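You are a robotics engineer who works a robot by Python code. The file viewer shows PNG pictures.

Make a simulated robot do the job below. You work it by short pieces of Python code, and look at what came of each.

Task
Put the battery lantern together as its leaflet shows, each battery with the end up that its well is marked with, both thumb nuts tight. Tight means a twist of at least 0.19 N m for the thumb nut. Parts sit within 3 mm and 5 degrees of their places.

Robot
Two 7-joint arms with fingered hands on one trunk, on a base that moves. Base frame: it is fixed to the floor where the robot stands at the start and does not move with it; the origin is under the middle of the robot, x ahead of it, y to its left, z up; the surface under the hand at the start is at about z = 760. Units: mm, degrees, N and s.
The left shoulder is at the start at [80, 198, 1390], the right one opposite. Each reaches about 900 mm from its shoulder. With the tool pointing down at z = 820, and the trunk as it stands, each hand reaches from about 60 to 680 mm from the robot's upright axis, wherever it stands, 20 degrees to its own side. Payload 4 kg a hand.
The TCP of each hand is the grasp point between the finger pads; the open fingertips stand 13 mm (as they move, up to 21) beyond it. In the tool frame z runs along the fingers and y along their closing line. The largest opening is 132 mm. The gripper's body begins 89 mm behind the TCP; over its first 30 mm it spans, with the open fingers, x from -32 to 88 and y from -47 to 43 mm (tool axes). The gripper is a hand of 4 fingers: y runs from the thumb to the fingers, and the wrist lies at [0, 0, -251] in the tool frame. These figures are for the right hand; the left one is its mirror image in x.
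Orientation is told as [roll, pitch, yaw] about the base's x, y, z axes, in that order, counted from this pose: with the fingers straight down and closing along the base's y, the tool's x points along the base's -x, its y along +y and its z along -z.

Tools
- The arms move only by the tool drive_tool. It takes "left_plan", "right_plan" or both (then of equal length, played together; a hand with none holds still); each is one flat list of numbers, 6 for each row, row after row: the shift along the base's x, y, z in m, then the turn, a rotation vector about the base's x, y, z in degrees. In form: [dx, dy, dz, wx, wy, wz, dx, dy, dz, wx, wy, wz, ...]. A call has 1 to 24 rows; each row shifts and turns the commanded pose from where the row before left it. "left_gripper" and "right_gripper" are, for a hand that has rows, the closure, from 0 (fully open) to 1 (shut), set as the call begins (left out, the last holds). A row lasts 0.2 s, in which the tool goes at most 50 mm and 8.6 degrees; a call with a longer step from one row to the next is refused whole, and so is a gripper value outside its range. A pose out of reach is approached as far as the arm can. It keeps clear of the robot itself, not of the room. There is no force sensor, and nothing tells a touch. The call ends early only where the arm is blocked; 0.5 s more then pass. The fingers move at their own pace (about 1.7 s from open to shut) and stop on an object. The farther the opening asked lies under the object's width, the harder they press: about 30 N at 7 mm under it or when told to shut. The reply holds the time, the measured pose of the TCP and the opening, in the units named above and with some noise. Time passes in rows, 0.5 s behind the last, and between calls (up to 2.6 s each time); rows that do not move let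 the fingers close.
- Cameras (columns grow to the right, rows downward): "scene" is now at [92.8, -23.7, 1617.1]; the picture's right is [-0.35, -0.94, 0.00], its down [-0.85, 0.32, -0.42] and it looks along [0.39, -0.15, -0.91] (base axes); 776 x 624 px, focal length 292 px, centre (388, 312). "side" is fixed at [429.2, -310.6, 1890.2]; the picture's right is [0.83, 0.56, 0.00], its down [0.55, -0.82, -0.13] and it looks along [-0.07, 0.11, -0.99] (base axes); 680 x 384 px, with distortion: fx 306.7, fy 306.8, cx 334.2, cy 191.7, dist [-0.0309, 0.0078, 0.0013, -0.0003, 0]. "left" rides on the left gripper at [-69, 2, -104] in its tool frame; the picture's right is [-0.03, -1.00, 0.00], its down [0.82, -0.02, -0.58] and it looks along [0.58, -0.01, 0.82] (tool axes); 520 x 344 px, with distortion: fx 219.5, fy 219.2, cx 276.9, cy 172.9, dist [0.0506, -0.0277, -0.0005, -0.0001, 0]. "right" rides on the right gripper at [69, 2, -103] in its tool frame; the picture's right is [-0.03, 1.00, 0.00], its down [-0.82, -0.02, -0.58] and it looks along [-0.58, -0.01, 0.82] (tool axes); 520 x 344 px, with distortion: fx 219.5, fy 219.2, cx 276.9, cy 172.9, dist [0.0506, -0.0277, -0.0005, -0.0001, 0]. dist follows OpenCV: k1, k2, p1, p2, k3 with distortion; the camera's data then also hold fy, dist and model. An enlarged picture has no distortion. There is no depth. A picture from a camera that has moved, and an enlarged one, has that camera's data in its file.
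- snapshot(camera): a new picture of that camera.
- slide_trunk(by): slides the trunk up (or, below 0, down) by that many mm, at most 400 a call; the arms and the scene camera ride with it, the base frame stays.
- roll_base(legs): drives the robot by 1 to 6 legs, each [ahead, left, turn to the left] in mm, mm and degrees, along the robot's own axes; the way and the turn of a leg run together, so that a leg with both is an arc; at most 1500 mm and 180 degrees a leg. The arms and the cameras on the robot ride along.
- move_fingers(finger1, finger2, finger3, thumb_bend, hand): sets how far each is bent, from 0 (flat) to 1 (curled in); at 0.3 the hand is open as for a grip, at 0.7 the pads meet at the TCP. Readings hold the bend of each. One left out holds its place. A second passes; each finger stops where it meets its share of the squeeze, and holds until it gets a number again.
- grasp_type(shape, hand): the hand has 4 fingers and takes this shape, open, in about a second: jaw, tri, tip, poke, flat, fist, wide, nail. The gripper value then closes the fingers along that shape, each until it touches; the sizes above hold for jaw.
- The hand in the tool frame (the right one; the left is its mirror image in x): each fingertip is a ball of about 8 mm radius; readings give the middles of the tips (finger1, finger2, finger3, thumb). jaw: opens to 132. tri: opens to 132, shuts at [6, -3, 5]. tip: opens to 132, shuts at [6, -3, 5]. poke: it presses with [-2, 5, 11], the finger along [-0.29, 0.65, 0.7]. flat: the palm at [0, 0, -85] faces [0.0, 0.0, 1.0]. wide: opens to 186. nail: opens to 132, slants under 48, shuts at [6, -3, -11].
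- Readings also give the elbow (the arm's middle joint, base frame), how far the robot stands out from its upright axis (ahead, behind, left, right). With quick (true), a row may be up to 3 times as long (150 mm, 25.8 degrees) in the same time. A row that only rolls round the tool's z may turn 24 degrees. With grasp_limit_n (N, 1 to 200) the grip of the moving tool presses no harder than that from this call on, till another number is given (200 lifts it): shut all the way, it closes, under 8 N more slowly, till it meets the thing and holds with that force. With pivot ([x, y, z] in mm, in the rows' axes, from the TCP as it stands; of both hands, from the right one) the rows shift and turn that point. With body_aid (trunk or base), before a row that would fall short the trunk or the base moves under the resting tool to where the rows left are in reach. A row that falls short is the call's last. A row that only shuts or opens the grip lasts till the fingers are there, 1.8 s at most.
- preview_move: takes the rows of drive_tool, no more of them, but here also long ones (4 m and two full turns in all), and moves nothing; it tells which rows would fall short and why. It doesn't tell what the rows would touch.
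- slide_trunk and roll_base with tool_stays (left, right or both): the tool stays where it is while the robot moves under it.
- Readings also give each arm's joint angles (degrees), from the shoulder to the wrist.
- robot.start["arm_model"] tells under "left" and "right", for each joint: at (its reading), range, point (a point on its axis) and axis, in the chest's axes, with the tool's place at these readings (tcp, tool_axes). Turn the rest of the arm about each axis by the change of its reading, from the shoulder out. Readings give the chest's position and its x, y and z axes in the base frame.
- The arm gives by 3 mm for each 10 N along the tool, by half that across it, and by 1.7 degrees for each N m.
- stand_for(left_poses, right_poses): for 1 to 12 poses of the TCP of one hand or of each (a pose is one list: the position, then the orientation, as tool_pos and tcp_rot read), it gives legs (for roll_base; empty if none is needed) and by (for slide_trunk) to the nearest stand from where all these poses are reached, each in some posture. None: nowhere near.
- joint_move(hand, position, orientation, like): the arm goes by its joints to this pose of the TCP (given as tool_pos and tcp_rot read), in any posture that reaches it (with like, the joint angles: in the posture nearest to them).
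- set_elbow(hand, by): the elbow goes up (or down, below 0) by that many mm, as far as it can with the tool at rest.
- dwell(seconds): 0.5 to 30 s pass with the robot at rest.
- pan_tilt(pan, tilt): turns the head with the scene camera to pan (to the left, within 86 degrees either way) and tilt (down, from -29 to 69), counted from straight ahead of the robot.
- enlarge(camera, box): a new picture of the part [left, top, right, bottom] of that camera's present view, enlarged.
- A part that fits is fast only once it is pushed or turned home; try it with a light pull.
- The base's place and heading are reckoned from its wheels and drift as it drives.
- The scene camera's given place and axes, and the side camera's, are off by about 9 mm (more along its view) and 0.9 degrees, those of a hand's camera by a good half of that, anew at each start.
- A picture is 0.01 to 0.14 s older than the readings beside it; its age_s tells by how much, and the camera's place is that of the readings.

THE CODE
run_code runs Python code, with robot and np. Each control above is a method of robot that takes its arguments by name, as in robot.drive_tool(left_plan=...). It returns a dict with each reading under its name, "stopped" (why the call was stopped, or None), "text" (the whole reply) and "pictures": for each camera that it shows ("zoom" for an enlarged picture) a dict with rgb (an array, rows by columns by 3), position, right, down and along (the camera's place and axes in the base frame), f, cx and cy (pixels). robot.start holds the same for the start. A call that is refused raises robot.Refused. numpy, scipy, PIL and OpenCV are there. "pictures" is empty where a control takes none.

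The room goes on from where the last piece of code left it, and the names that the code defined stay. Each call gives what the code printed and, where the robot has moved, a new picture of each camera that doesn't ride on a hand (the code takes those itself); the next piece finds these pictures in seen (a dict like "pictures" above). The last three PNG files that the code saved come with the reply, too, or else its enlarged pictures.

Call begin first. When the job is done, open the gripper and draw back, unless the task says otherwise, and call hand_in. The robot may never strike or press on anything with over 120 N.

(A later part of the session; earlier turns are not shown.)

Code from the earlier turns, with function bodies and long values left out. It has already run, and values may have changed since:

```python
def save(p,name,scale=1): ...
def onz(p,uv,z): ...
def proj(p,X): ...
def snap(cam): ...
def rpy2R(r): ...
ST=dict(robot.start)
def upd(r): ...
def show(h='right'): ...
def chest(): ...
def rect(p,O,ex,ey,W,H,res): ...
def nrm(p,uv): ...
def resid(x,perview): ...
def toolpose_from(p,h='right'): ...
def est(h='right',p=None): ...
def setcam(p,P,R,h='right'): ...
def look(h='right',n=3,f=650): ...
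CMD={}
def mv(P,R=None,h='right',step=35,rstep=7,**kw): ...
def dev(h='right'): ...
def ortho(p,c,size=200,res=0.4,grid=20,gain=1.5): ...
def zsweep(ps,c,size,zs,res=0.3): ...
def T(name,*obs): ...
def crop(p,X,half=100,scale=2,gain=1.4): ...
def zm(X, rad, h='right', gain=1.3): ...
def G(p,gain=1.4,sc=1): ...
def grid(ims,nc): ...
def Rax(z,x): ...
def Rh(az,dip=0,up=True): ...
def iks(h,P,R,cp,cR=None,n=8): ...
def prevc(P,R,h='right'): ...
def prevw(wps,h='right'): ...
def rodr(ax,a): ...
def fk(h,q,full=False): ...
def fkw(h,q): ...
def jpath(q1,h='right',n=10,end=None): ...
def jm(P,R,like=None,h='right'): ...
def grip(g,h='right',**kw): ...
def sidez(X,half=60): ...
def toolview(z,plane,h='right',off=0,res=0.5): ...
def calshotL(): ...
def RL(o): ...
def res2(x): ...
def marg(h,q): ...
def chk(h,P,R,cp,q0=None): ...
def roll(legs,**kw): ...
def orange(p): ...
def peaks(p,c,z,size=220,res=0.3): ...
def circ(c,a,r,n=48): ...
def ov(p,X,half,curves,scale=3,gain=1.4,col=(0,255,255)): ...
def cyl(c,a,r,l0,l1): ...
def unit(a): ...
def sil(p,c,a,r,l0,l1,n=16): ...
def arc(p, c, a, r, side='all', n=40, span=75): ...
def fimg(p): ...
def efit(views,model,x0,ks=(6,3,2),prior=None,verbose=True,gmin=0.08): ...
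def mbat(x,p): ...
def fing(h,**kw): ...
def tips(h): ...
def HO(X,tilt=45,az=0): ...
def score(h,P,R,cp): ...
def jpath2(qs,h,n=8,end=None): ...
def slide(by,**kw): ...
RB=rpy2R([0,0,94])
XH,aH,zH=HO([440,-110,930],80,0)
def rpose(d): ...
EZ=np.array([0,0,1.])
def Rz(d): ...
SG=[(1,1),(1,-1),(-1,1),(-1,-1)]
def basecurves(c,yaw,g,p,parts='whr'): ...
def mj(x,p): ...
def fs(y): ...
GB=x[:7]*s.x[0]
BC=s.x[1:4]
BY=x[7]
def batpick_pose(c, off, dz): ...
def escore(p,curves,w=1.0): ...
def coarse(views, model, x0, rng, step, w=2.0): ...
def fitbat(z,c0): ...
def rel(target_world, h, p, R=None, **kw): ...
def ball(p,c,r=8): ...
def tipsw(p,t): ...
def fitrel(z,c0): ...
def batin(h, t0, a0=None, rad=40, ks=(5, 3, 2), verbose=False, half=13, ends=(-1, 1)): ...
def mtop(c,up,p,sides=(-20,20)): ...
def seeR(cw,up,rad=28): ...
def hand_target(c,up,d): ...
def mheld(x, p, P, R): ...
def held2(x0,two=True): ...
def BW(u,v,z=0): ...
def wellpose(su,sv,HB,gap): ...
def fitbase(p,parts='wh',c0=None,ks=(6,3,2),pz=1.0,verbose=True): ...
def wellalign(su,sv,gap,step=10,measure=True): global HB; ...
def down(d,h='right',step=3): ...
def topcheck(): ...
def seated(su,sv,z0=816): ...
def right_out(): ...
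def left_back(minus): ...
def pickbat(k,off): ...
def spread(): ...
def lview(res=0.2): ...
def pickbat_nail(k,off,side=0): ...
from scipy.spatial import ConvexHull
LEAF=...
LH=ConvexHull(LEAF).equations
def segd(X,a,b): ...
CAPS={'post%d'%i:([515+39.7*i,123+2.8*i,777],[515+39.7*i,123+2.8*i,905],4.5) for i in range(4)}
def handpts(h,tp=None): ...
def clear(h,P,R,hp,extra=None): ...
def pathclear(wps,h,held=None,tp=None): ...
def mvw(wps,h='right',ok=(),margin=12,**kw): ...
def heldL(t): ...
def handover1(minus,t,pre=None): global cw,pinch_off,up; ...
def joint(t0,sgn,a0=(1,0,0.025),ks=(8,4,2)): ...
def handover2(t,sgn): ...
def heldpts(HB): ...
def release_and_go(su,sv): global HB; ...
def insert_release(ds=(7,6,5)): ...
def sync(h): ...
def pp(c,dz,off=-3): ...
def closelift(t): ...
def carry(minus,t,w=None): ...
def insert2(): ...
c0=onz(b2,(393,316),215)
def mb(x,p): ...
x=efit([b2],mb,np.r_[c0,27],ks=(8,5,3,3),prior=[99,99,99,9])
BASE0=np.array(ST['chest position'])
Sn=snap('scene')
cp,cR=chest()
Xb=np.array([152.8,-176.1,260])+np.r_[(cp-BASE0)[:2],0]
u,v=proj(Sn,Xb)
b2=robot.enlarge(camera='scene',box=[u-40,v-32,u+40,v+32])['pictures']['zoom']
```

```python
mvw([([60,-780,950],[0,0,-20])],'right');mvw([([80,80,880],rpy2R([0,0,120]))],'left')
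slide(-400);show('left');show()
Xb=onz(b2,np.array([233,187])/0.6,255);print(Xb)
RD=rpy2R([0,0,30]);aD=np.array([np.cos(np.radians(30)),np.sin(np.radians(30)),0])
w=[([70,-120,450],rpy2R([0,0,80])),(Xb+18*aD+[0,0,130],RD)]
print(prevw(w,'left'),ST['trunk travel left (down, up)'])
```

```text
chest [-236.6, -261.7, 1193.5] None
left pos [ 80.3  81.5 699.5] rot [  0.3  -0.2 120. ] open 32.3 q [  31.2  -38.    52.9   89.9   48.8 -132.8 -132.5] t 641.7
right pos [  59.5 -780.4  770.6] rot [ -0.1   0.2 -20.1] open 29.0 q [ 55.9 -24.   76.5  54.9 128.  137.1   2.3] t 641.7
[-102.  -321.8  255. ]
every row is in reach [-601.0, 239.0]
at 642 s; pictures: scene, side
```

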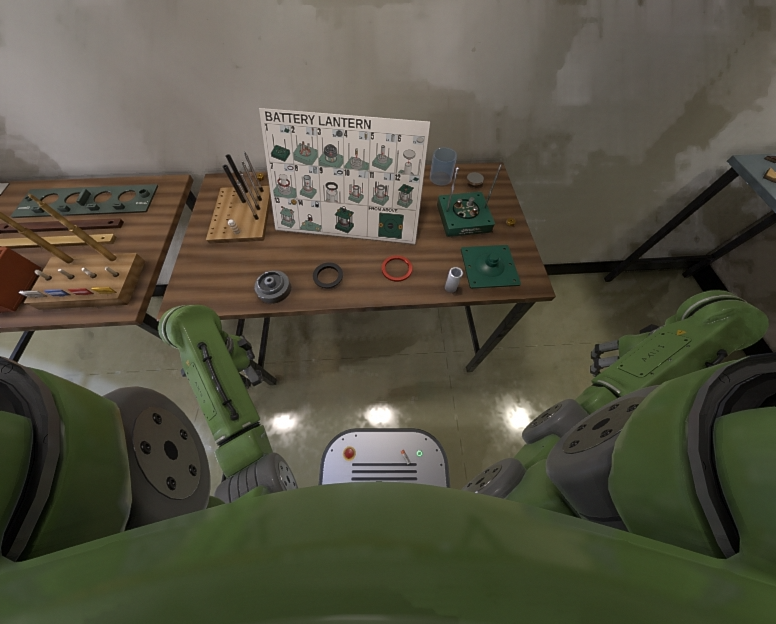

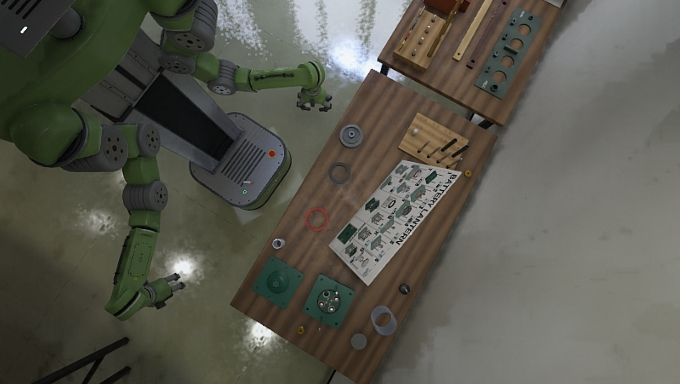

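```python
mvw([([70,-100,560],rpy2R([0,0,90]))],'left');show('left')
r=upd(robot.slide_trunk(by=-150));print(r['text'][:120],r['text'][-420:],r['stopped']);upd(robot.dwell(seconds=0.5));sync('left');sync('right');show('left');show()
```

```text
left pos [  69.8 -100.5  560.3] rot [ 0.   0.3 89.8] open 32.3 q [  -8.9  -35.1   32.4   85.1   30.6  -99.  -140.9] t 644.1
time_s: 646.4
left_tool_pos: [69.9, -100.4, 409.2]
left_tcp_rot: [0.0, 0.3, 89.8]
left_opening: 32.3
left_shape: nail
le  [-17.5, -23.1, 5.1], [17.3, -23.1, 4.7]]
right_joint angles: [55.9, -24.0, 77.0, 54.4, 128.1, 136.9, 2.4]
right_elbow: [-107.5, -529.1, 815.3]
trunk travel left (down, up): [-451.0, 389.0]
robot x, y, heading: [-238.9, -263.2, 0.0]
stands out: [382.0, 275.0, 275.0, 588.0]
chest position: [-238.2, -261.2, 1042.0]
chest axes: [[1.0, 0.0, -0.0007], [0.0, 1.0, 0.0007], [0.0007, -0.0007, 1.0]]
head pan, tilt: [0.0, 61.9] None
left pos [  69.9 -100.4  408.9] rot [ 0.   0.3 89.8] open 32.3 q [  -8.9  -34.1   30.6   86.6   31.   -99.8 -140.5] t 646.9
right pos [  59.9 -780.8  621. ] rot [ -0.1   0.2 -20.1] open 29.0 q [ 56.  -24.3  77.   54.5 128.1 136.9   2.4] t 646.9
at 647 s; pictures: scene, side
```

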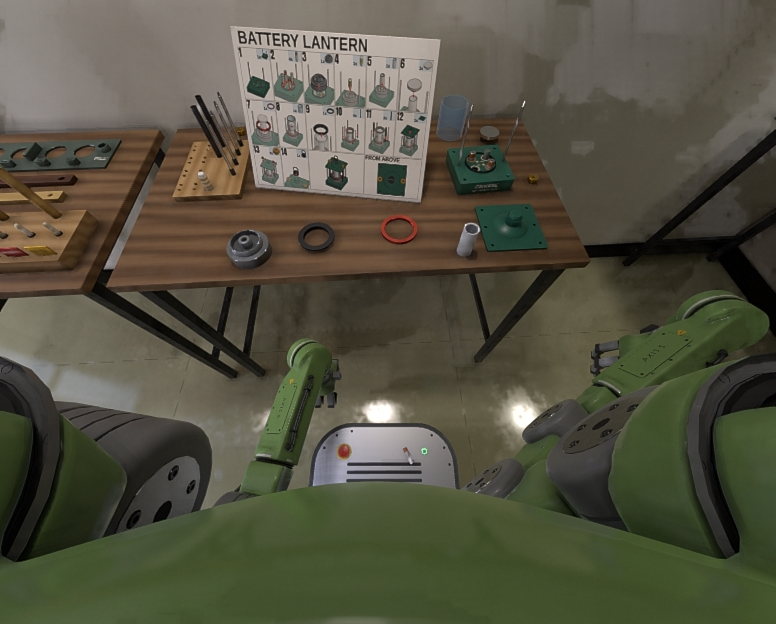

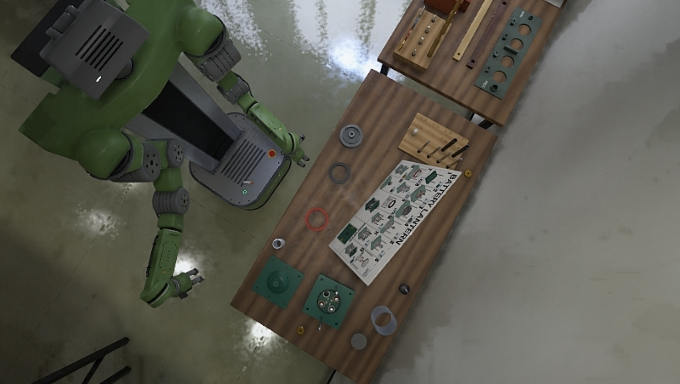

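```python
grip(0.7,'left');grip(0.83,'left')
mvw([([30,-230,410],rpy2R([0,0,60])),(Xb+18*aD+[0,0,140],RD)],'left',step=20);upd(robot.dwell(seconds=0.5));show('left')
za=zm(Xb,50,'left')
x=coarse([za],mb,np.r_[Xb,30],{0:12,1:12},1.5);x=efit([za],mb,x,ks=(8,5,3,2),prior=[99,99,99,9])
save(ov(za,x[:3],170,mb(x,za),1.3),'a.png')
```

```text
left pos [ -86.9 -312.1  395.2] rot [-0.1 -0.5 30.1] open 21.4 q [ -74.7  -28.    30.    79.4   29.5  -97.8 -135.3] t 652.8
fit [-107.43 -334.39  253.21   24.71] med 0.32 ok 0.84
at 653 s; pictures: scene, side, a.png
```

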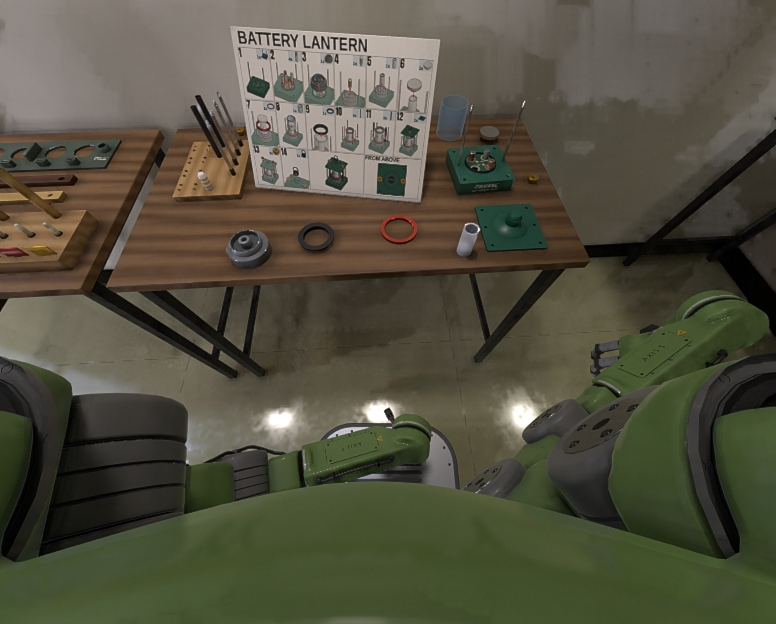

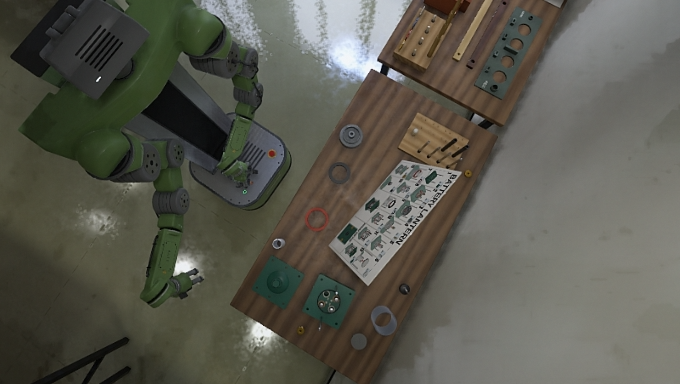

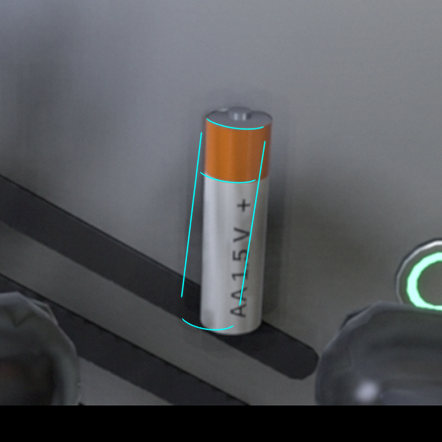

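```python
x=coarse([za],mb,np.r_[x[:3],30],{0:5,1:5},1.0);x=efit([za],mb,x,ks=(6,4,3,2),prior=[99,99,99,9]);xa=x.copy()
aD=np.array([np.cos(np.radians(x[3])),np.sin(np.radians(x[3])),0]);RD=rpy2R([0,0,x[3]])
tgt=x[:3]+21*aD+[0,0,50];print(prevw([(tgt,RD)],'left'))
mvw([(tgt,RD)],'left',step=12);upd(robot.dwell(seconds=0.5));show('left')
zb=zm(x[:3],40,'left');x=coarse([zb],mb,x,{0:4,1:4},1.0);x=efit([zb],mb,x,ks=(6,4,3,2),prior=[99,99,99,9]);xb_=efit([za,zb],mb,x,ks=(4,3,2),prior=[99,99,99,9])
for zz in(256,253,251,249,247,245,243):print(zz,prevw([(np.r_[(x[:3]+21*aD)[:2],zz],RD)],'left')[:170])
save(ov(zb,x[:3],170,mb(x,zb),1.3),'a.png')
```

```text
fit [-104.48 -335.87  258.78   30.24] med 0.27 ok 1.0
every row is in reach
left pos [ -86.6 -326.   309.3] rot [-0.3 -0.2 30.1] open 21.4 q [ -75.1  -14.3   18.3   62.6   21.9  -78.2 -142.6] t 655.4
fit [-104.77 -336.    257.91   30.11] med 0.39 ok 1.0
fit [-104.76 -336.03  257.95   30.17] med 0.38 ok 1.0
256 every row is in reach
253 every row is in reach
251 every row is in reach
249 every row is in reach
247 left hand would fall short: row 1 (row 1: the arm would meet the robot's body; short by 4.0 mm and 0.0 degrees; no clear posture reaches the last pose from here; it does 
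245 left hand would fall short: row 1 (row 1: the arm would meet the robot's body; short by 7.0 mm and 0.0 degrees; no clear posture reaches the last pose from here; it does 
243 left hand would fall short: row 1 (row 1: the arm would meet the robot's body; short by 8.0 mm and 0.0 degrees; no clear posture reaches the last pose from here; it does
at 655 s; pictures: scene, side, a.png
```

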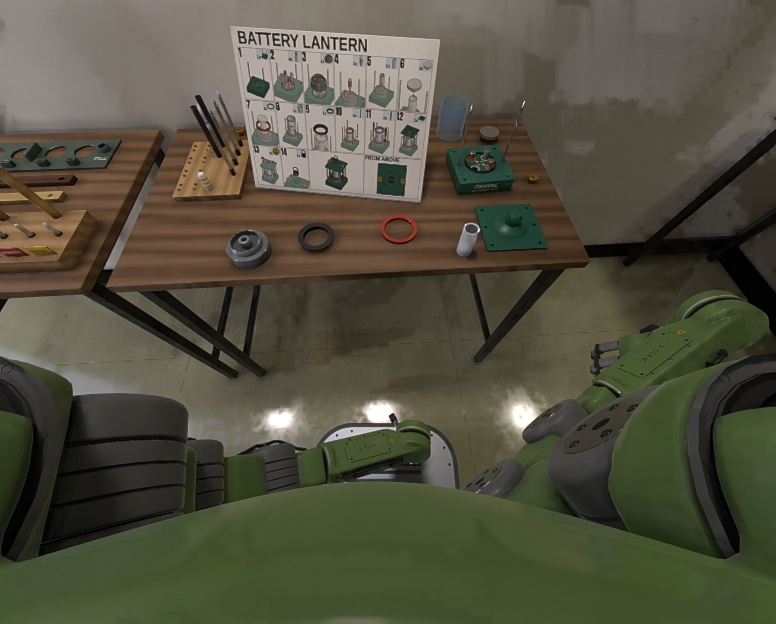

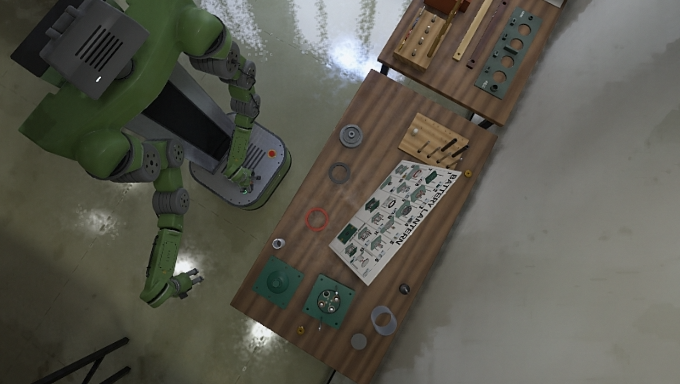

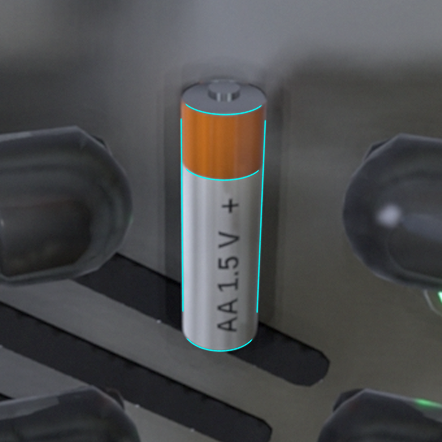

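```python
def deckfit(x):
    z=zm(x[:3],40,'left');x=coarse([z],mb,x,{0:2,1:2},1.0);x=efit([z],mb,x,ks=(5,3,2),prior=[99,99,1,9],verbose=False);print(x,z['R'].T@(x[:3]-z['P']),z['P']);return x,z
rel(x[:3]+21*aD+[0,0,6],'left',zb,step=8);upd(robot.dwell(seconds=0.5));x,z=deckfit(x)
tg=CMD['left'][0]+(x[:3]+21*aD-z['P']);
for zz in (249,250,251,252):
    tg[2]=zz+CMD['left'][0][2]-z['P'][2];t_=prevw([(tg,None)],'left');print(zz,t_[:30])
    if t_.startswith('every'):break
tg[2]+=1.0
mv(tg,None,'left',step=3);upd(robot.dwell(seconds=0.5));x,z=deckfit(x);print(dev('left'),tips('left').tolist());save(ov(z,x[:3],170,mb(x,z),1.3),'a.png')
```

```text
[-105.6 -336.7  256.8   30.1] [21.5 -0.8  6.8] [ -87.4 -325.3  263.7]
249 every row is in reach
[-105.3 -337.6  256.6   30.1] [21.3  0.4 -5.4] [ -86.7 -327.3  251.3]
[ 0.5 -2.3  1.6 -0.2 -0.3 -0.1] [[-17.9, 18.9, -11.3], [18.0, 19.1, -10.9], [18.4, -19.2, -10.3], [-18.0, -18.4, -11.0]]
at 659 s; pictures: scene, side, a.png
```

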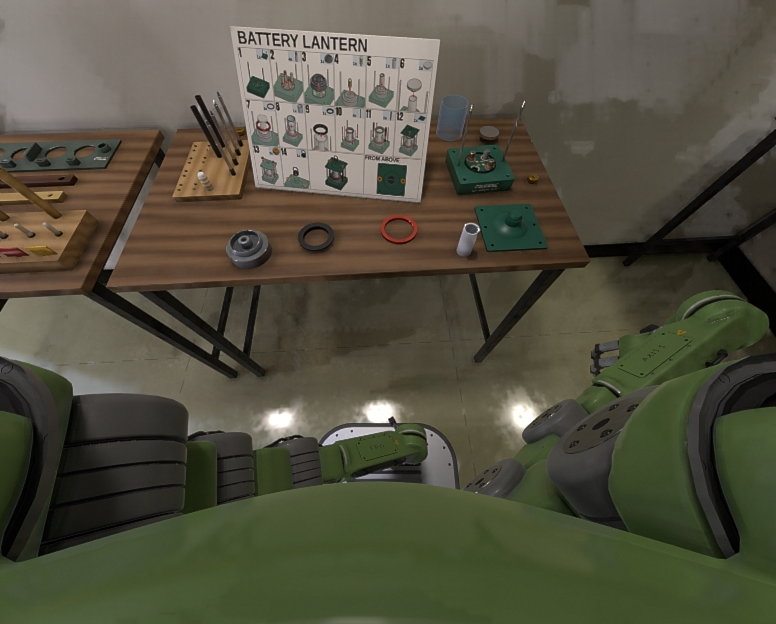

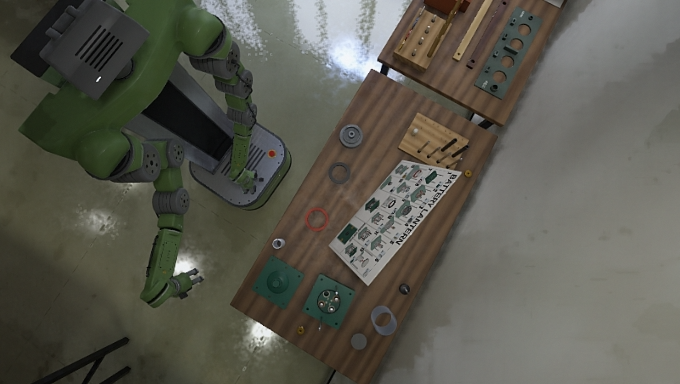

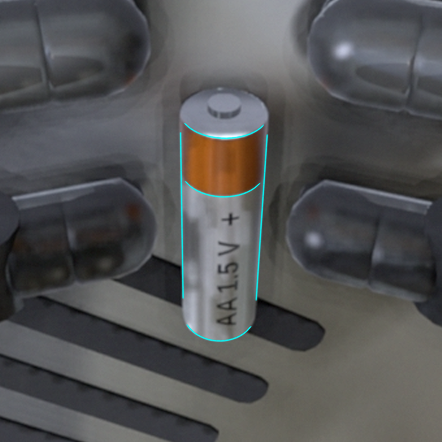

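```python
dmax=0
for d in(1,2,3,4):
    t_=prevw([(CMD['left'][0]-[0,0,d],None)],'left');print(d,t_[:140])
    if t_.startswith('every'):dmax=d
    else:break
if dmax: down(dmax,'left',1.5)
x,z=deckfit(x)
grip(1.0,'left',grasp_limit_n=5);upd(robot.dwell(seconds=1.5));print(tips('left').tolist())
x,z1=deckfit(x)
mv(CMD['left'][0]+[0,0,7],None,'left',step=2);upd(robot.dwell(seconds=0.5));print(tips('left').tolist())
x2,z2=deckfit(x+[0,0,3,0]);save(np.hstack([G(z1),G(z2)]),'a.png')
```

```text
1 every row is in reach
2 every row is in reach
3 every row is in reach
4 left hand would fall short: row 1 (row 1: the arm would meet the robot's body; short by 4.0 mm and 0.0 degrees; no clear posture reaches the
[-105.3 -337.6  256.7   30.1] [21.2  0.5 -5.4] [ -86.7 -327.3  251.3]
[[-18.1, 5.4, -10.6], [17.8, 12.9, -10.4], [18.2, -12.0, -11.3], [-17.9, -6.9, -11.0]]
[-105.1 -337.3  256.9   30. ] [20.9  0.6 -5.6] [ -86.7 -327.3  251.3]
[[-18.1, 5.4, -10.6], [17.8, 12.9, -10.4], [18.2, -12.0, -11.3], [-17.9, -6.9, -11.0]]
[-106.5 -336.3  262.3   30.2] [22.   0.6 -4.3] [ -87.1 -325.8  258.1]
at 665 s; pictures: scene, side, a.png
```

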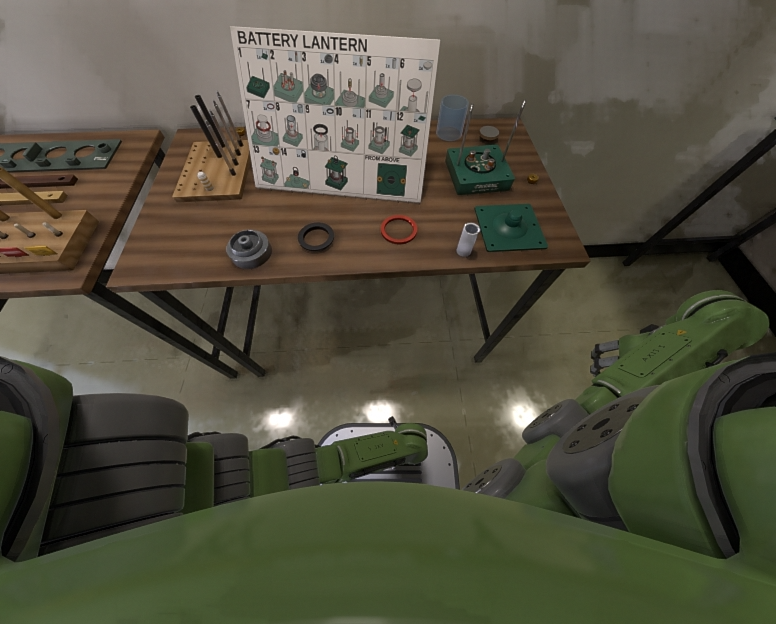

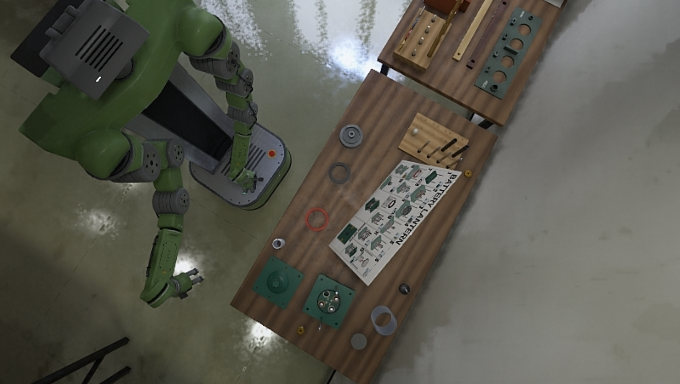

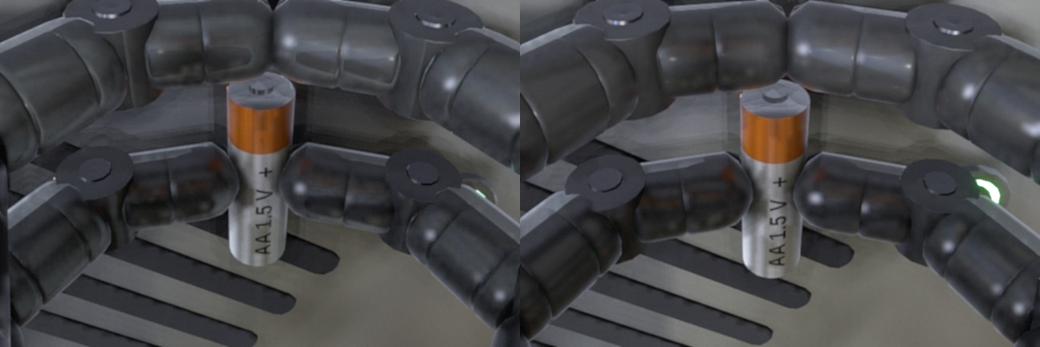

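```python
ref=None;ims=[]
for i in range(4):
    upd(robot.dwell(seconds=0.5 if i==0 else 12))
    z=robot.enlarge(camera='left',box=[225,95,345,174])['pictures']['zoom'];P,R=est('left');z=setcam(z,P,R,'left');z['cx']-=.5;z['cy']-=.5
    t_,a_,zz,cv=batin('left',[21.5,0.6,-5],a0=[-1,0,0],verbose=True);print(tips('left')[1:3].tolist())
    if i in(0,3):ims.append(G(z))
save(np.hstack(ims),'a.png')
```

```text
fit [19.81  0.68 -6.63  0.46  0.03] med 0.3 ok 0.99
[[17.8, 12.9, -10.4], [18.2, -12.0, -11.3]]
fit [19.78  0.68 -6.66  0.47  0.03] med 0.3 ok 0.99
[[17.8, 12.9, -10.4], [18.2, -12.0, -11.3]]
fit [19.8   0.68 -6.65  0.47  0.02] med 0.31 ok 0.99
[[17.8, 12.9, -10.4], [18.2, -12.0, -11.3]]
fit [19.77  0.69 -6.67  0.47  0.02] med 0.27 ok 0.99
[[17.8, 12.9, -10.4], [18.2, -12.0, -11.3]]
at 702 s; pictures: scene, side, a.png
```

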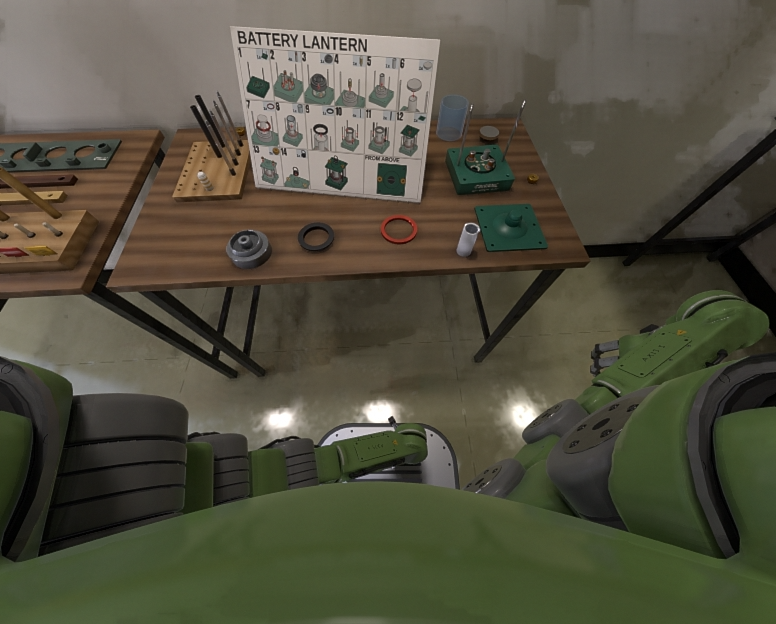

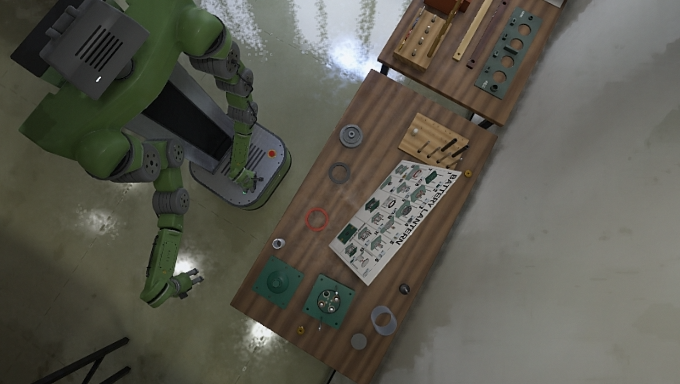

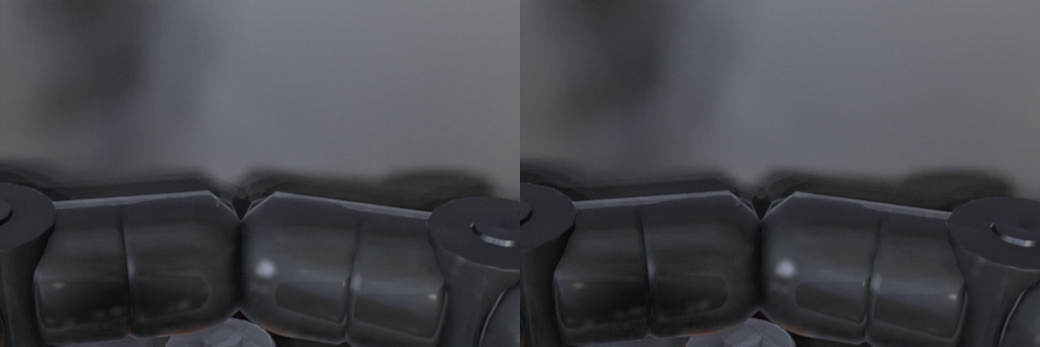

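```python
def chkL():
    g=tips('left')[1,1]-tips('left')[2,1];t_,a_,zz,cv=batin('left',[20,0.6,-6.3],a0=[-1,0,0],verbose=True);assert g>21;return t_,zz
mv(CMD['left'][0]+[0,0,15],None,'left',step=15);chkL()
mvw([(CMD['left'][0]+[0,0,130],None),([30,-230,410],rpy2R([0,0,60])),([70,-100,430],rpy2R([0,0,90]))],'left',step=14,rstep=4);chkL()
slide(345);chkL();show('left');show()
mvw([([100,50,900],RB),([200,110,960],RB)],'left',step=14);mvw([([227,-648,1005],[0,0,0])]);t_,zz=chkL();save(G(zz),'a.png',0.7)
```

```text
fit [22.34  0.77 -4.15 -0.7  -0.09] med 0.26 ok 1.0
fit [24.5   0.54 -2.01 -1.66  0.19] med 0.25 ok 1.0
chest [-236.6, -261.4, 1383.8] None
fit [24.17  0.55 -2.31 -1.45  0.14] med 0.23 ok 1.0
left pos [  70.6 -101.6  778.1] rot [-0.1 -0.3 89.9] open 2.5 q [  -9.7  -38.1   36.6   88.5   33.  -105.4 -137.1] t 715.8
right pos [  60.6 -781.   964.8] rot [ -0.1   0.2 -20.1] open 29.0 q [ 55.9 -24.9  79.   53.  128.2 136.7   2.6] t 715.8
STOPPED: stopped in row 8 (left hand): the arm was blocked; the commanded pose is now the measured one
left pos [ 82.8 -36.6 830.7] rot [-0.1  0.  91.8] open 2.5 q [   6.4  -40.6   42.8   93.1   39.3 -117.1 -145.2] t 717.7
time_s: 717.7
left_tool_pos: [82.8, -36.6, 830.7]
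left_tcp_rot: [-0.1, 0.0, 91.8]
left_opening: 2.5
left_shape: nail
left_bend: [0.76, 0.72, 0.73, 0.86]
left_fingertips: [[-18.1, 5.4, -10.6], [17.8, 1
Traceback (most recent call last):
  File "code93", line 7, in <module>
    mvw([([100,50,900],RB),([200,110,960],RB)],'left',step=14);mvw([([227,-648,1005],[0,0,0])]);t_,zz=chkL();save(G(zz),'a.png',0.7)
    ~~~^^^^^^^^^^^^^^^^^^^^^^^^^^^^^^^^^^^^^^^^^^^^^^^^^^^^^^^
  File "code71", line 52, in mvw
    return mvw0(wps,h,**kw)
  File "code18", line 29, in mvw
    show(h);print(r['text'][:200]);CMD[h]=est(h);raise RuntimeError('stopped/far '+str(r['stopped'])+str(e)+str(w))
                                                 ^^^^^^^^^^^^^^^^^^^^^^^^^^^^^^^^^^^^^^^^^^^^^^^^^^^^^^^^^^^^^^^^^^
RuntimeError: stopped/far stopped in row 8 (left hand): the arm was blocked; the commanded pose is now the measured one[117.2 146.6 129.3][-0.   0.1  2.2]
at 718 s; pictures: scene, side, 1415_zoom.png, 1421_zoom.png, 1428_zoom.png
```

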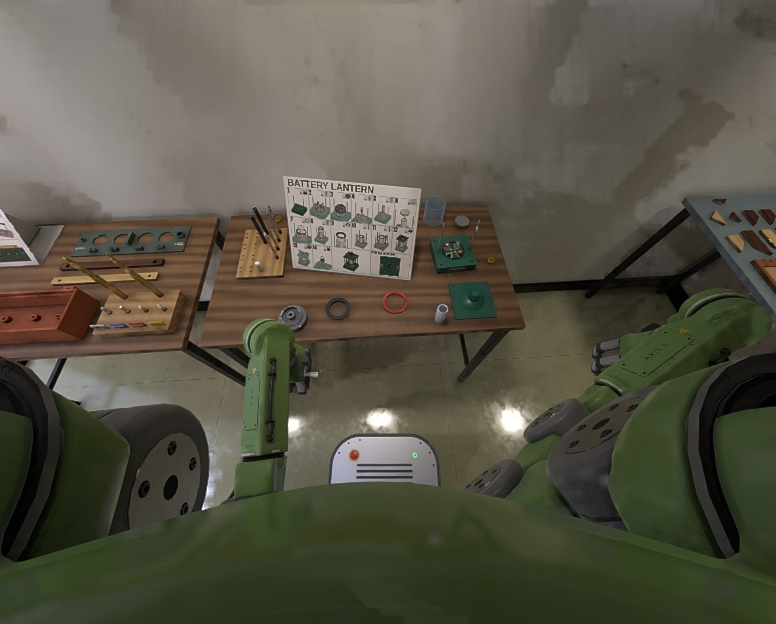

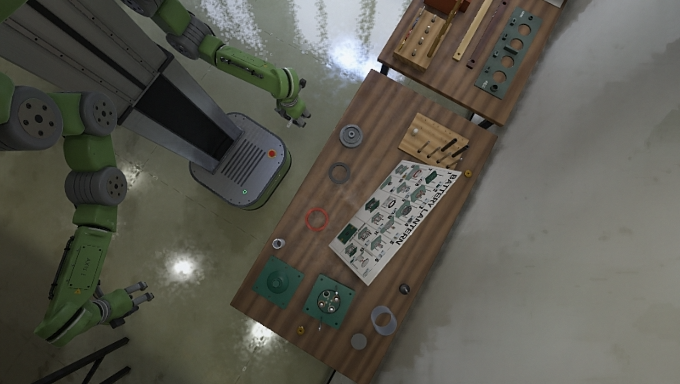

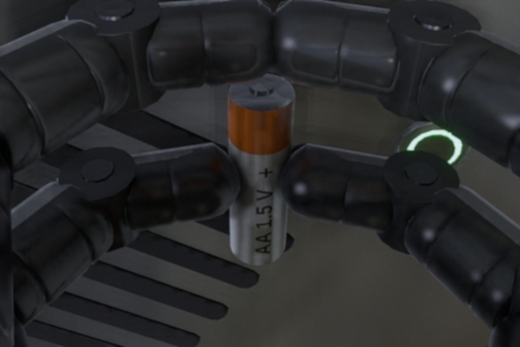

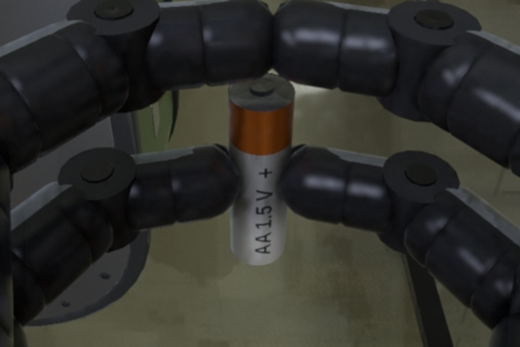

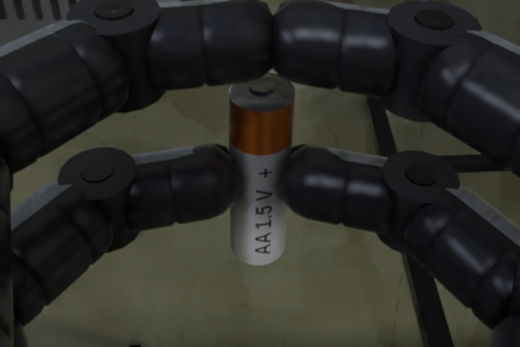

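```python
mvw([([160,0,840],RB)],'left',step=10);show('left')
mvw([([210,110,900],RB),([215,115,960],RB)],'left',step=12);show('left')
mvw([([227,-648,1005],[0,0,0])]);t_,zz=chkL()
roll([[255,146,0]]);t_,zz=chkL();print(ST['chest position'],BASE0);show('left');show();save(G(zz),'a.png',0.7)
```

```text
left pos [158.8  -2.1 838.6] rot [ 0.   0.1 93.9] open 2.5 q [  11.2  -25.7   43.9   80.    41.7 -121.3 -145.6] t 720.3
left pos [212.9 113.6 960.6] rot [ 0.   0.1 94. ] open 2.5 q [  25.7  -12.4   59.9   64.2   58.3 -145.5 -143.5] t 724.4
fit [24.26  0.48 -2.11 -1.57 -0.07] med 0.25 ok 1.0
base [-238.9 -263.2    0. ] -> [9.4, -114.5, 0.0] None
fit [22.85  0.56 -3.45 -0.76  0.05] med 0.21 ok 0.98
[11.8, -117.1, 1384.1] [  19.5 -114.8 1371. ]
left pos [460.1 257.  960.4] rot [ 0.   0.2 94. ] open 2.5 q [  25.7  -12.5   60.    64.3   58.3 -145.5 -143.6] t 730.1
right pos [ 473.  -504.1 1005. ] rot [-0.2 -0.2 -0.2] open 29.0 q [ 26.3 -13.5  78.2  46.4 123.2 143.8   7.1] t 730.1
at 730 s; pictures: scene, side, a.png
```

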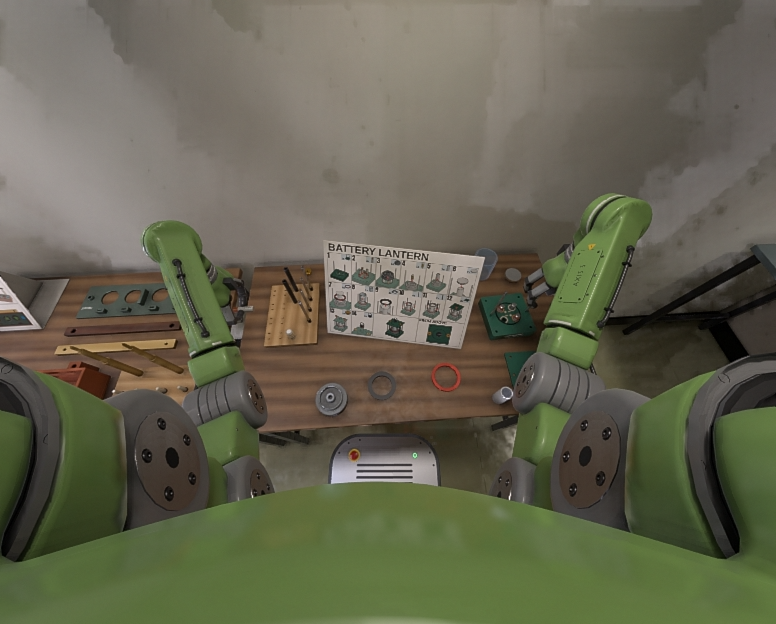

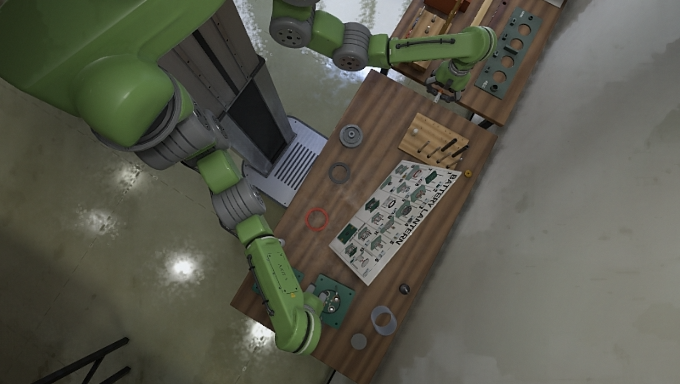

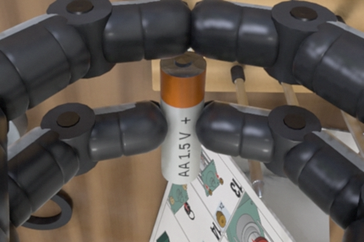

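```python
def relocate(h='right',rad=95,rng=12,parts='wh'):
    global BC,BY,LEAF,LH,CAPS
    z=zm(BC,rad,h);m=lambda x,p:basecurves(x[:3],x[3],GB,p,parts)
    x=coarse([z],m,np.r_[BC,BY],{0:rng,1:rng},1.5);x=efit([z],m,x,ks=(5,3,2),prior=[9,9,0.3,2])
    dy=x[3]-BY;M=Rz(dy);c0=BC.copy();c1=np.r_[x[:2],BC[2]]
    tf=lambda X:(np.array(X,float)-c0)@M.T+c1
    print('shift',c1-c0,round(dy,2));return c1,x[3],tf,ov(z,c1,170,m(x,z),1.2)
def apply(c1,by,tf):
    global BC,BY,LEAF,LH,CAPS
    BC,BY=c1,by;LEAF=tf(LEAF);LH=ConvexHull(LEAF).equations;CAPS={k:(tf(a),tf(b),r) for k,(a,b,r) in CAPS.items()}
mvw([([490,-500,1005],[0,0,62])]);upd(robot.dwell(seconds=0.5));grip(0.3);upd(robot.dwell(seconds=0.5))
c1,by,tf,im0=relocate();grip(0.77);mvw([([490,-440,1005],[0,0,62])])
assert np.linalg.norm(c1-BC)<12;apply(c1,by,tf)
LPd=(XH-18*aH+6*zH,Rax(zH,aH))
carry(False,None,[([467,260,960],RB),LPd])
t,c,up,zr,im=joint([21,0.6,-5.5],-1,a0=(-1,0,0));print(up.round(3).tolist());save(np.hstack([im0[:374],im]),'a.png')
```

```text
fit [ 538.15 -508.53  797.55    7.62] med 0.13 ok 0.9
shift [0.3 2.7 0. ] 0.05
joint [20.89  0.54 -5.17 -0.09 -0.3   0.05 -1.13 -0.08]
[0.001, -0.181, 0.984]
at 749 s; pictures: scene, side, a.png
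```

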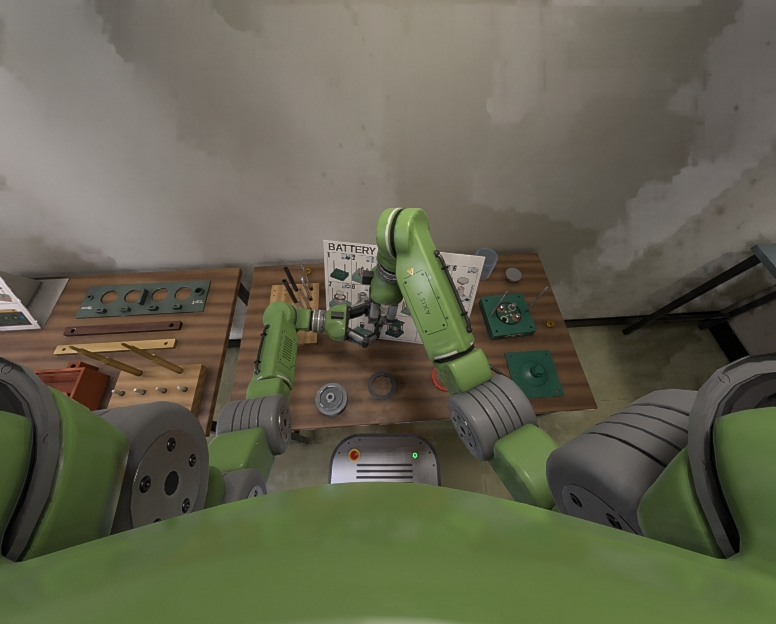

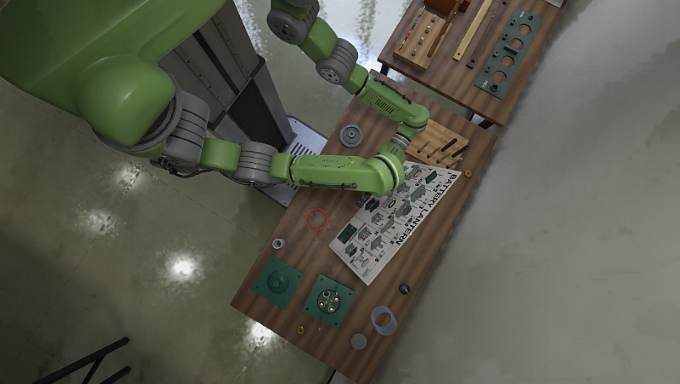

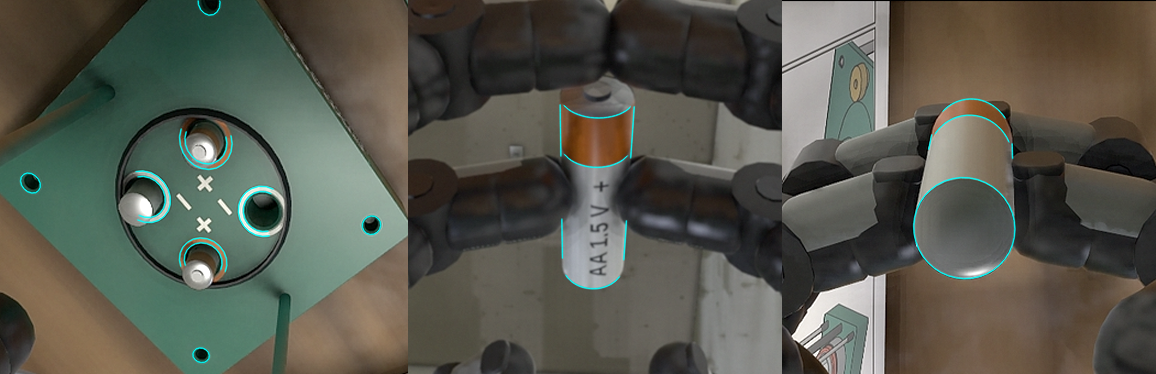

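```python
def handover3(t):
    J=lambda t:joint(t,-1,a0=(-1,0,0))
    t,c,up,zr,im=J(t);po=(18-t[0])
    rel(hand_target(c,up,38),'right',zr,step=10);upd(robot.dwell(seconds=0.5))
    t,c,up,zr,im=J(t)
    rel(hand_target(c,up,18.3+po),'right',zr,step=5);upd(robot.dwell(seconds=0.5))
    for i in range(3):
        t,c,up,zr,im=J(t);tt=zr['R'].T@(c+up*(18.3+po)-zr['P']);print('pinch point in right tool',tt)
        if (abs(tt[0]-18)<0.45 and abs(tt[1])<0.8) or i==2:break
        rel(hand_target(c,up,18.3+po),'right',zr,step=5);upd(robot.dwell(seconds=0.5))
    assert abs(tt[0]-18)<0.8 and abs(tt[1])<1.3 and abs(tt[2]-5)<1.5
    ut=zr['R'].T@up;hb=np.r_[zr['R'].T@(c-zr['P']),np.degrees(ut[:2])]
    grip(1.0,'right',grasp_limit_n=7);upd(robot.dwell(seconds=1));print(tips('right').tolist())
    grip(1.0,'right',grasp_limit_n=10);upd(robot.dwell(seconds=0.5));print(tips('right').tolist())
    g=tips('right')[0,1]-tips('right')[3,1];assert 22<g<29
    return hb,im
HB,im=handover3(t);print(HB)
zr=zm(CMD['right'][0]+CMD['right'][1]@HB[:3],25);save(np.hstack([im[:347],G(zr)]),'a.png',0.7)
```

```text
joint [20.98  0.53 -5.09 -0.09 -0.26  0.06 -0.94 -0.32]
joint [21.11  0.54 -4.95 -0.07 -0.2   0.13 -0.42  0.21]
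joint [21.2   0.51 -4.84 -0.07 -0.18  0.27 -1.28 -0.62]
pinch point in right tool [18.6 -0.6  5. ]
joint [21.23  0.5  -4.8   0.01 -0.24  0.18 -0.15 -1.08]
pinch point in right tool [17.9 -0.5  4.5]
[[18.1, 12.6, 3.3], [-18.4, 7.6, 5.2], [-18.4, -3.9, 4.9], [17.7, -13.7, 5.6]]
[[18.1, 11.8, 4.8], [-17.7, 7.0, 5.1], [-18.5, -3.4, 4.9], [18.0, -13.4, 5.1]]
[17.8 -0.5 19.9  0.4 -0.1]
at 757 s; pictures: scene, side, a.png
```

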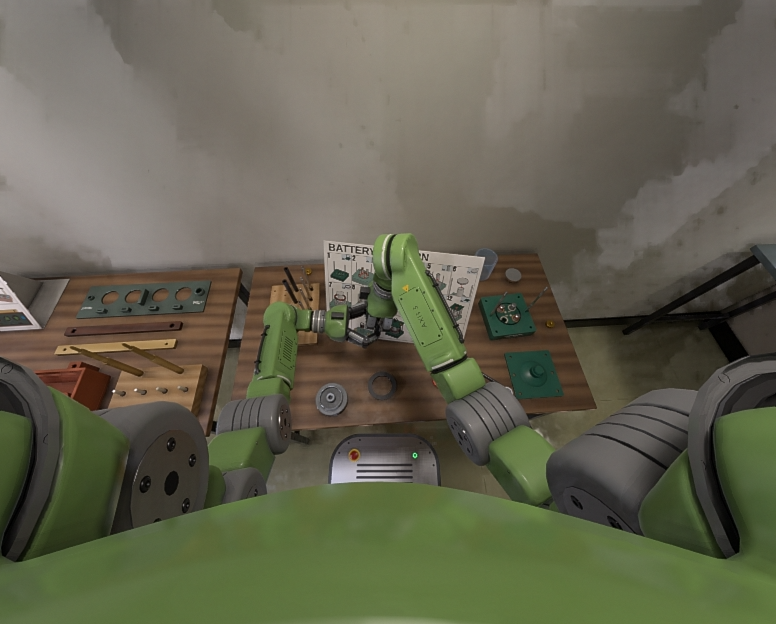

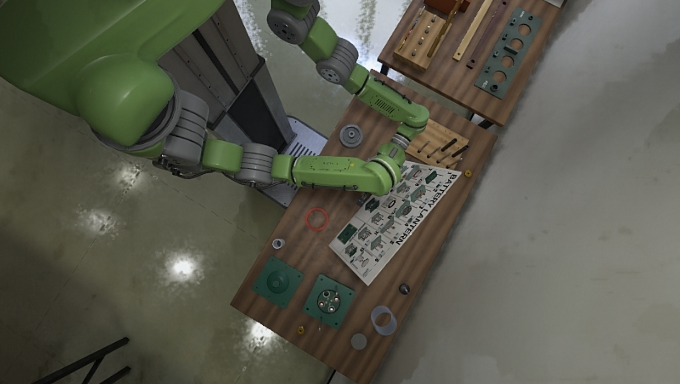

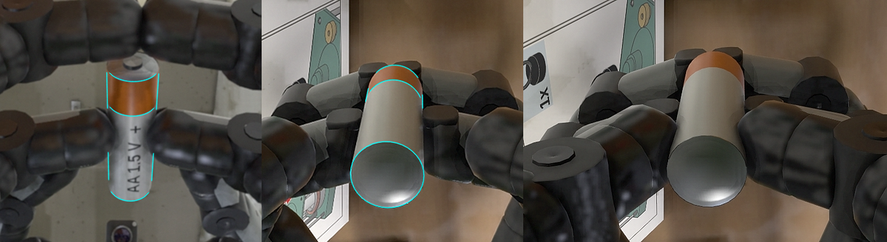

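```python
save(release_and_go(-1,1),'a.png',0.8)
```

```text
[ 25.1  25.5 -25.  -24.6] [ 11.8   7.   -3.4 -13.4]
fit [17.66 -0.07 19.77 -0.03 -0.89] med 0.23 ok 1.0
fit [17.7   0.19 19.79 -0.01 -1.12] med 0.26 ok 0.99
fit [ 539.72 -508.45  797.23] med 0.29 ok 0.98
bottom rel. well [-1.5 -1.3 69.7] tilt [-0.4 -0.2]
fit [17.62  0.18 19.94 -0.08 -1.08] med 0.22 ok 0.97
fit [ 539.24 -508.94  797.37] med 0.31 ok 0.89
bottom rel. well [ 0.2  0.2 13.1] tilt [ 0.1 -0. ]
fit [17.61  0.18 19.98 -0.11 -1.06] med 0.24 ok 0.99
fit [ 539.69 -509.07  796.95] med 0.29 ok 0.91
bottom rel. well [-0.1 -0.5  3.7] tilt [ 0.1 -0.1]
{'rod+1': 6, 'rod-1': 8}
at 777 s; pictures: scene, side, a.png
```

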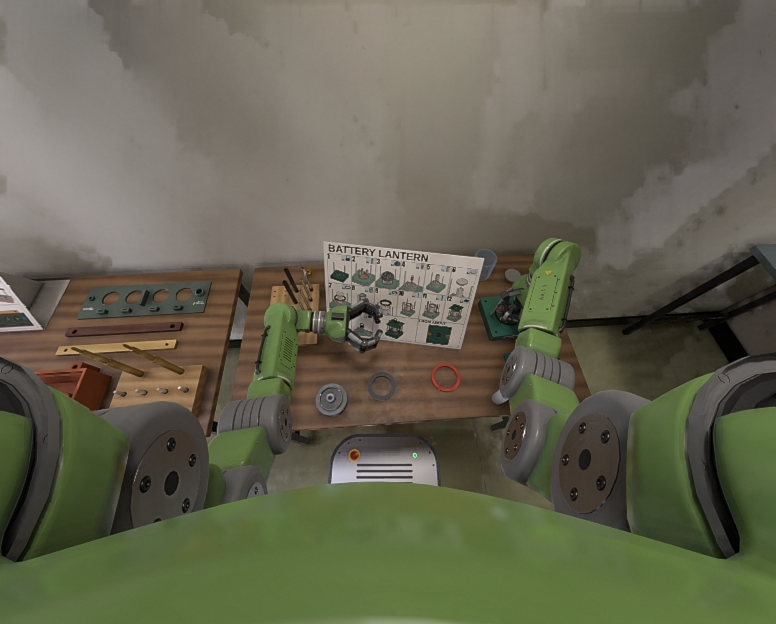

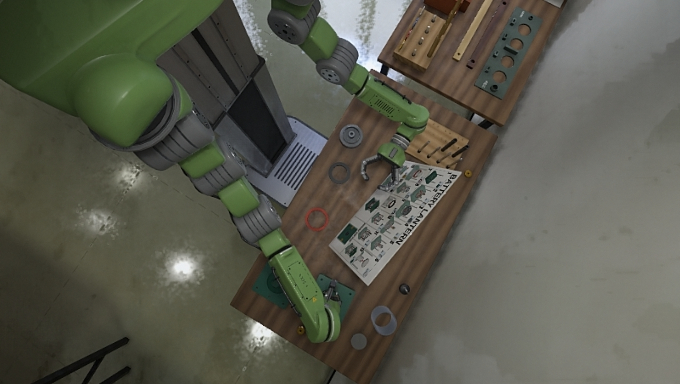

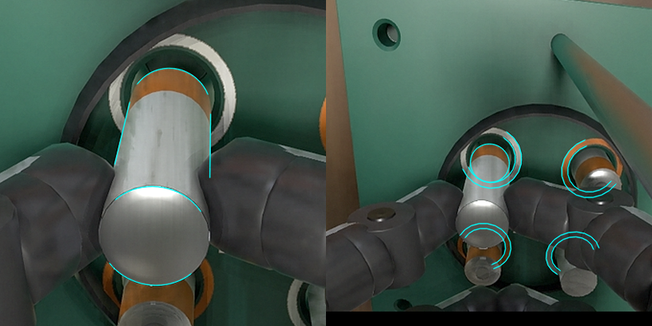

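```python
im=insert2()
P=CMD['right'][0].copy();P[2]=1000;mvw([(P,None)],margin=4,step=20);mvw([([470,-510,1000],[0,0,8])]);grip(0.0)
upd(robot.dwell(seconds=1));za=zm(BW(0,0,10),55)
mvw([([410,-530,890],[0,-25,8])]);upd(robot.dwell(seconds=0.5));zb=zm(BW(0,0,10),55)
for su,sv in SG:
    w=BW(su*GB[0],sv*GB[0]);m=lambda x,p:[circ(x,EZ,7.04,40)]
    x=coarse([za,zb],m,w+[0,0,19],{2:6},0.5);x=efit([za,zb],m,x,ks=(3,2),prior=[1,1,9],verbose=False);print(su,sv,x-w)
save(np.hstack([G(za),G(zb)]),'a.png')
```

```text
top shift in hand [-0.   0.   0.2] dev [-0.2 -1.2  0.1] [[18.1, 11.8, 4.8], [18.7, -11.8, 4.6]]
top shift in hand [-0.2 -0.   0.3] dev [-1.1 -2.  -0.4] [[18.1, 11.8, 4.8], [18.7, -11.8, 4.6]]
[[18.1, 11.8, 4.8], [-18.2, 22.8, 5.5], [-17.7, -17.9, 4.4], [18.7, -11.8, 4.6]]
top shift in hand [-0.5  0.7  0.7] dev [-1.4 -1.4  1. ] [[17.8, 14.6, 4.7], [17.3, -9.7, 3.6]]
1 1 [ 1.7 -0.3 16.2]
1 -1 [ 1.2 -0.6 17.7]
-1 1 [ 0.8 -0.5 17.8]
-1 -1 [ 1.6 -0.4 16.5]
at 796 s; pictures: scene, side, a.png
```

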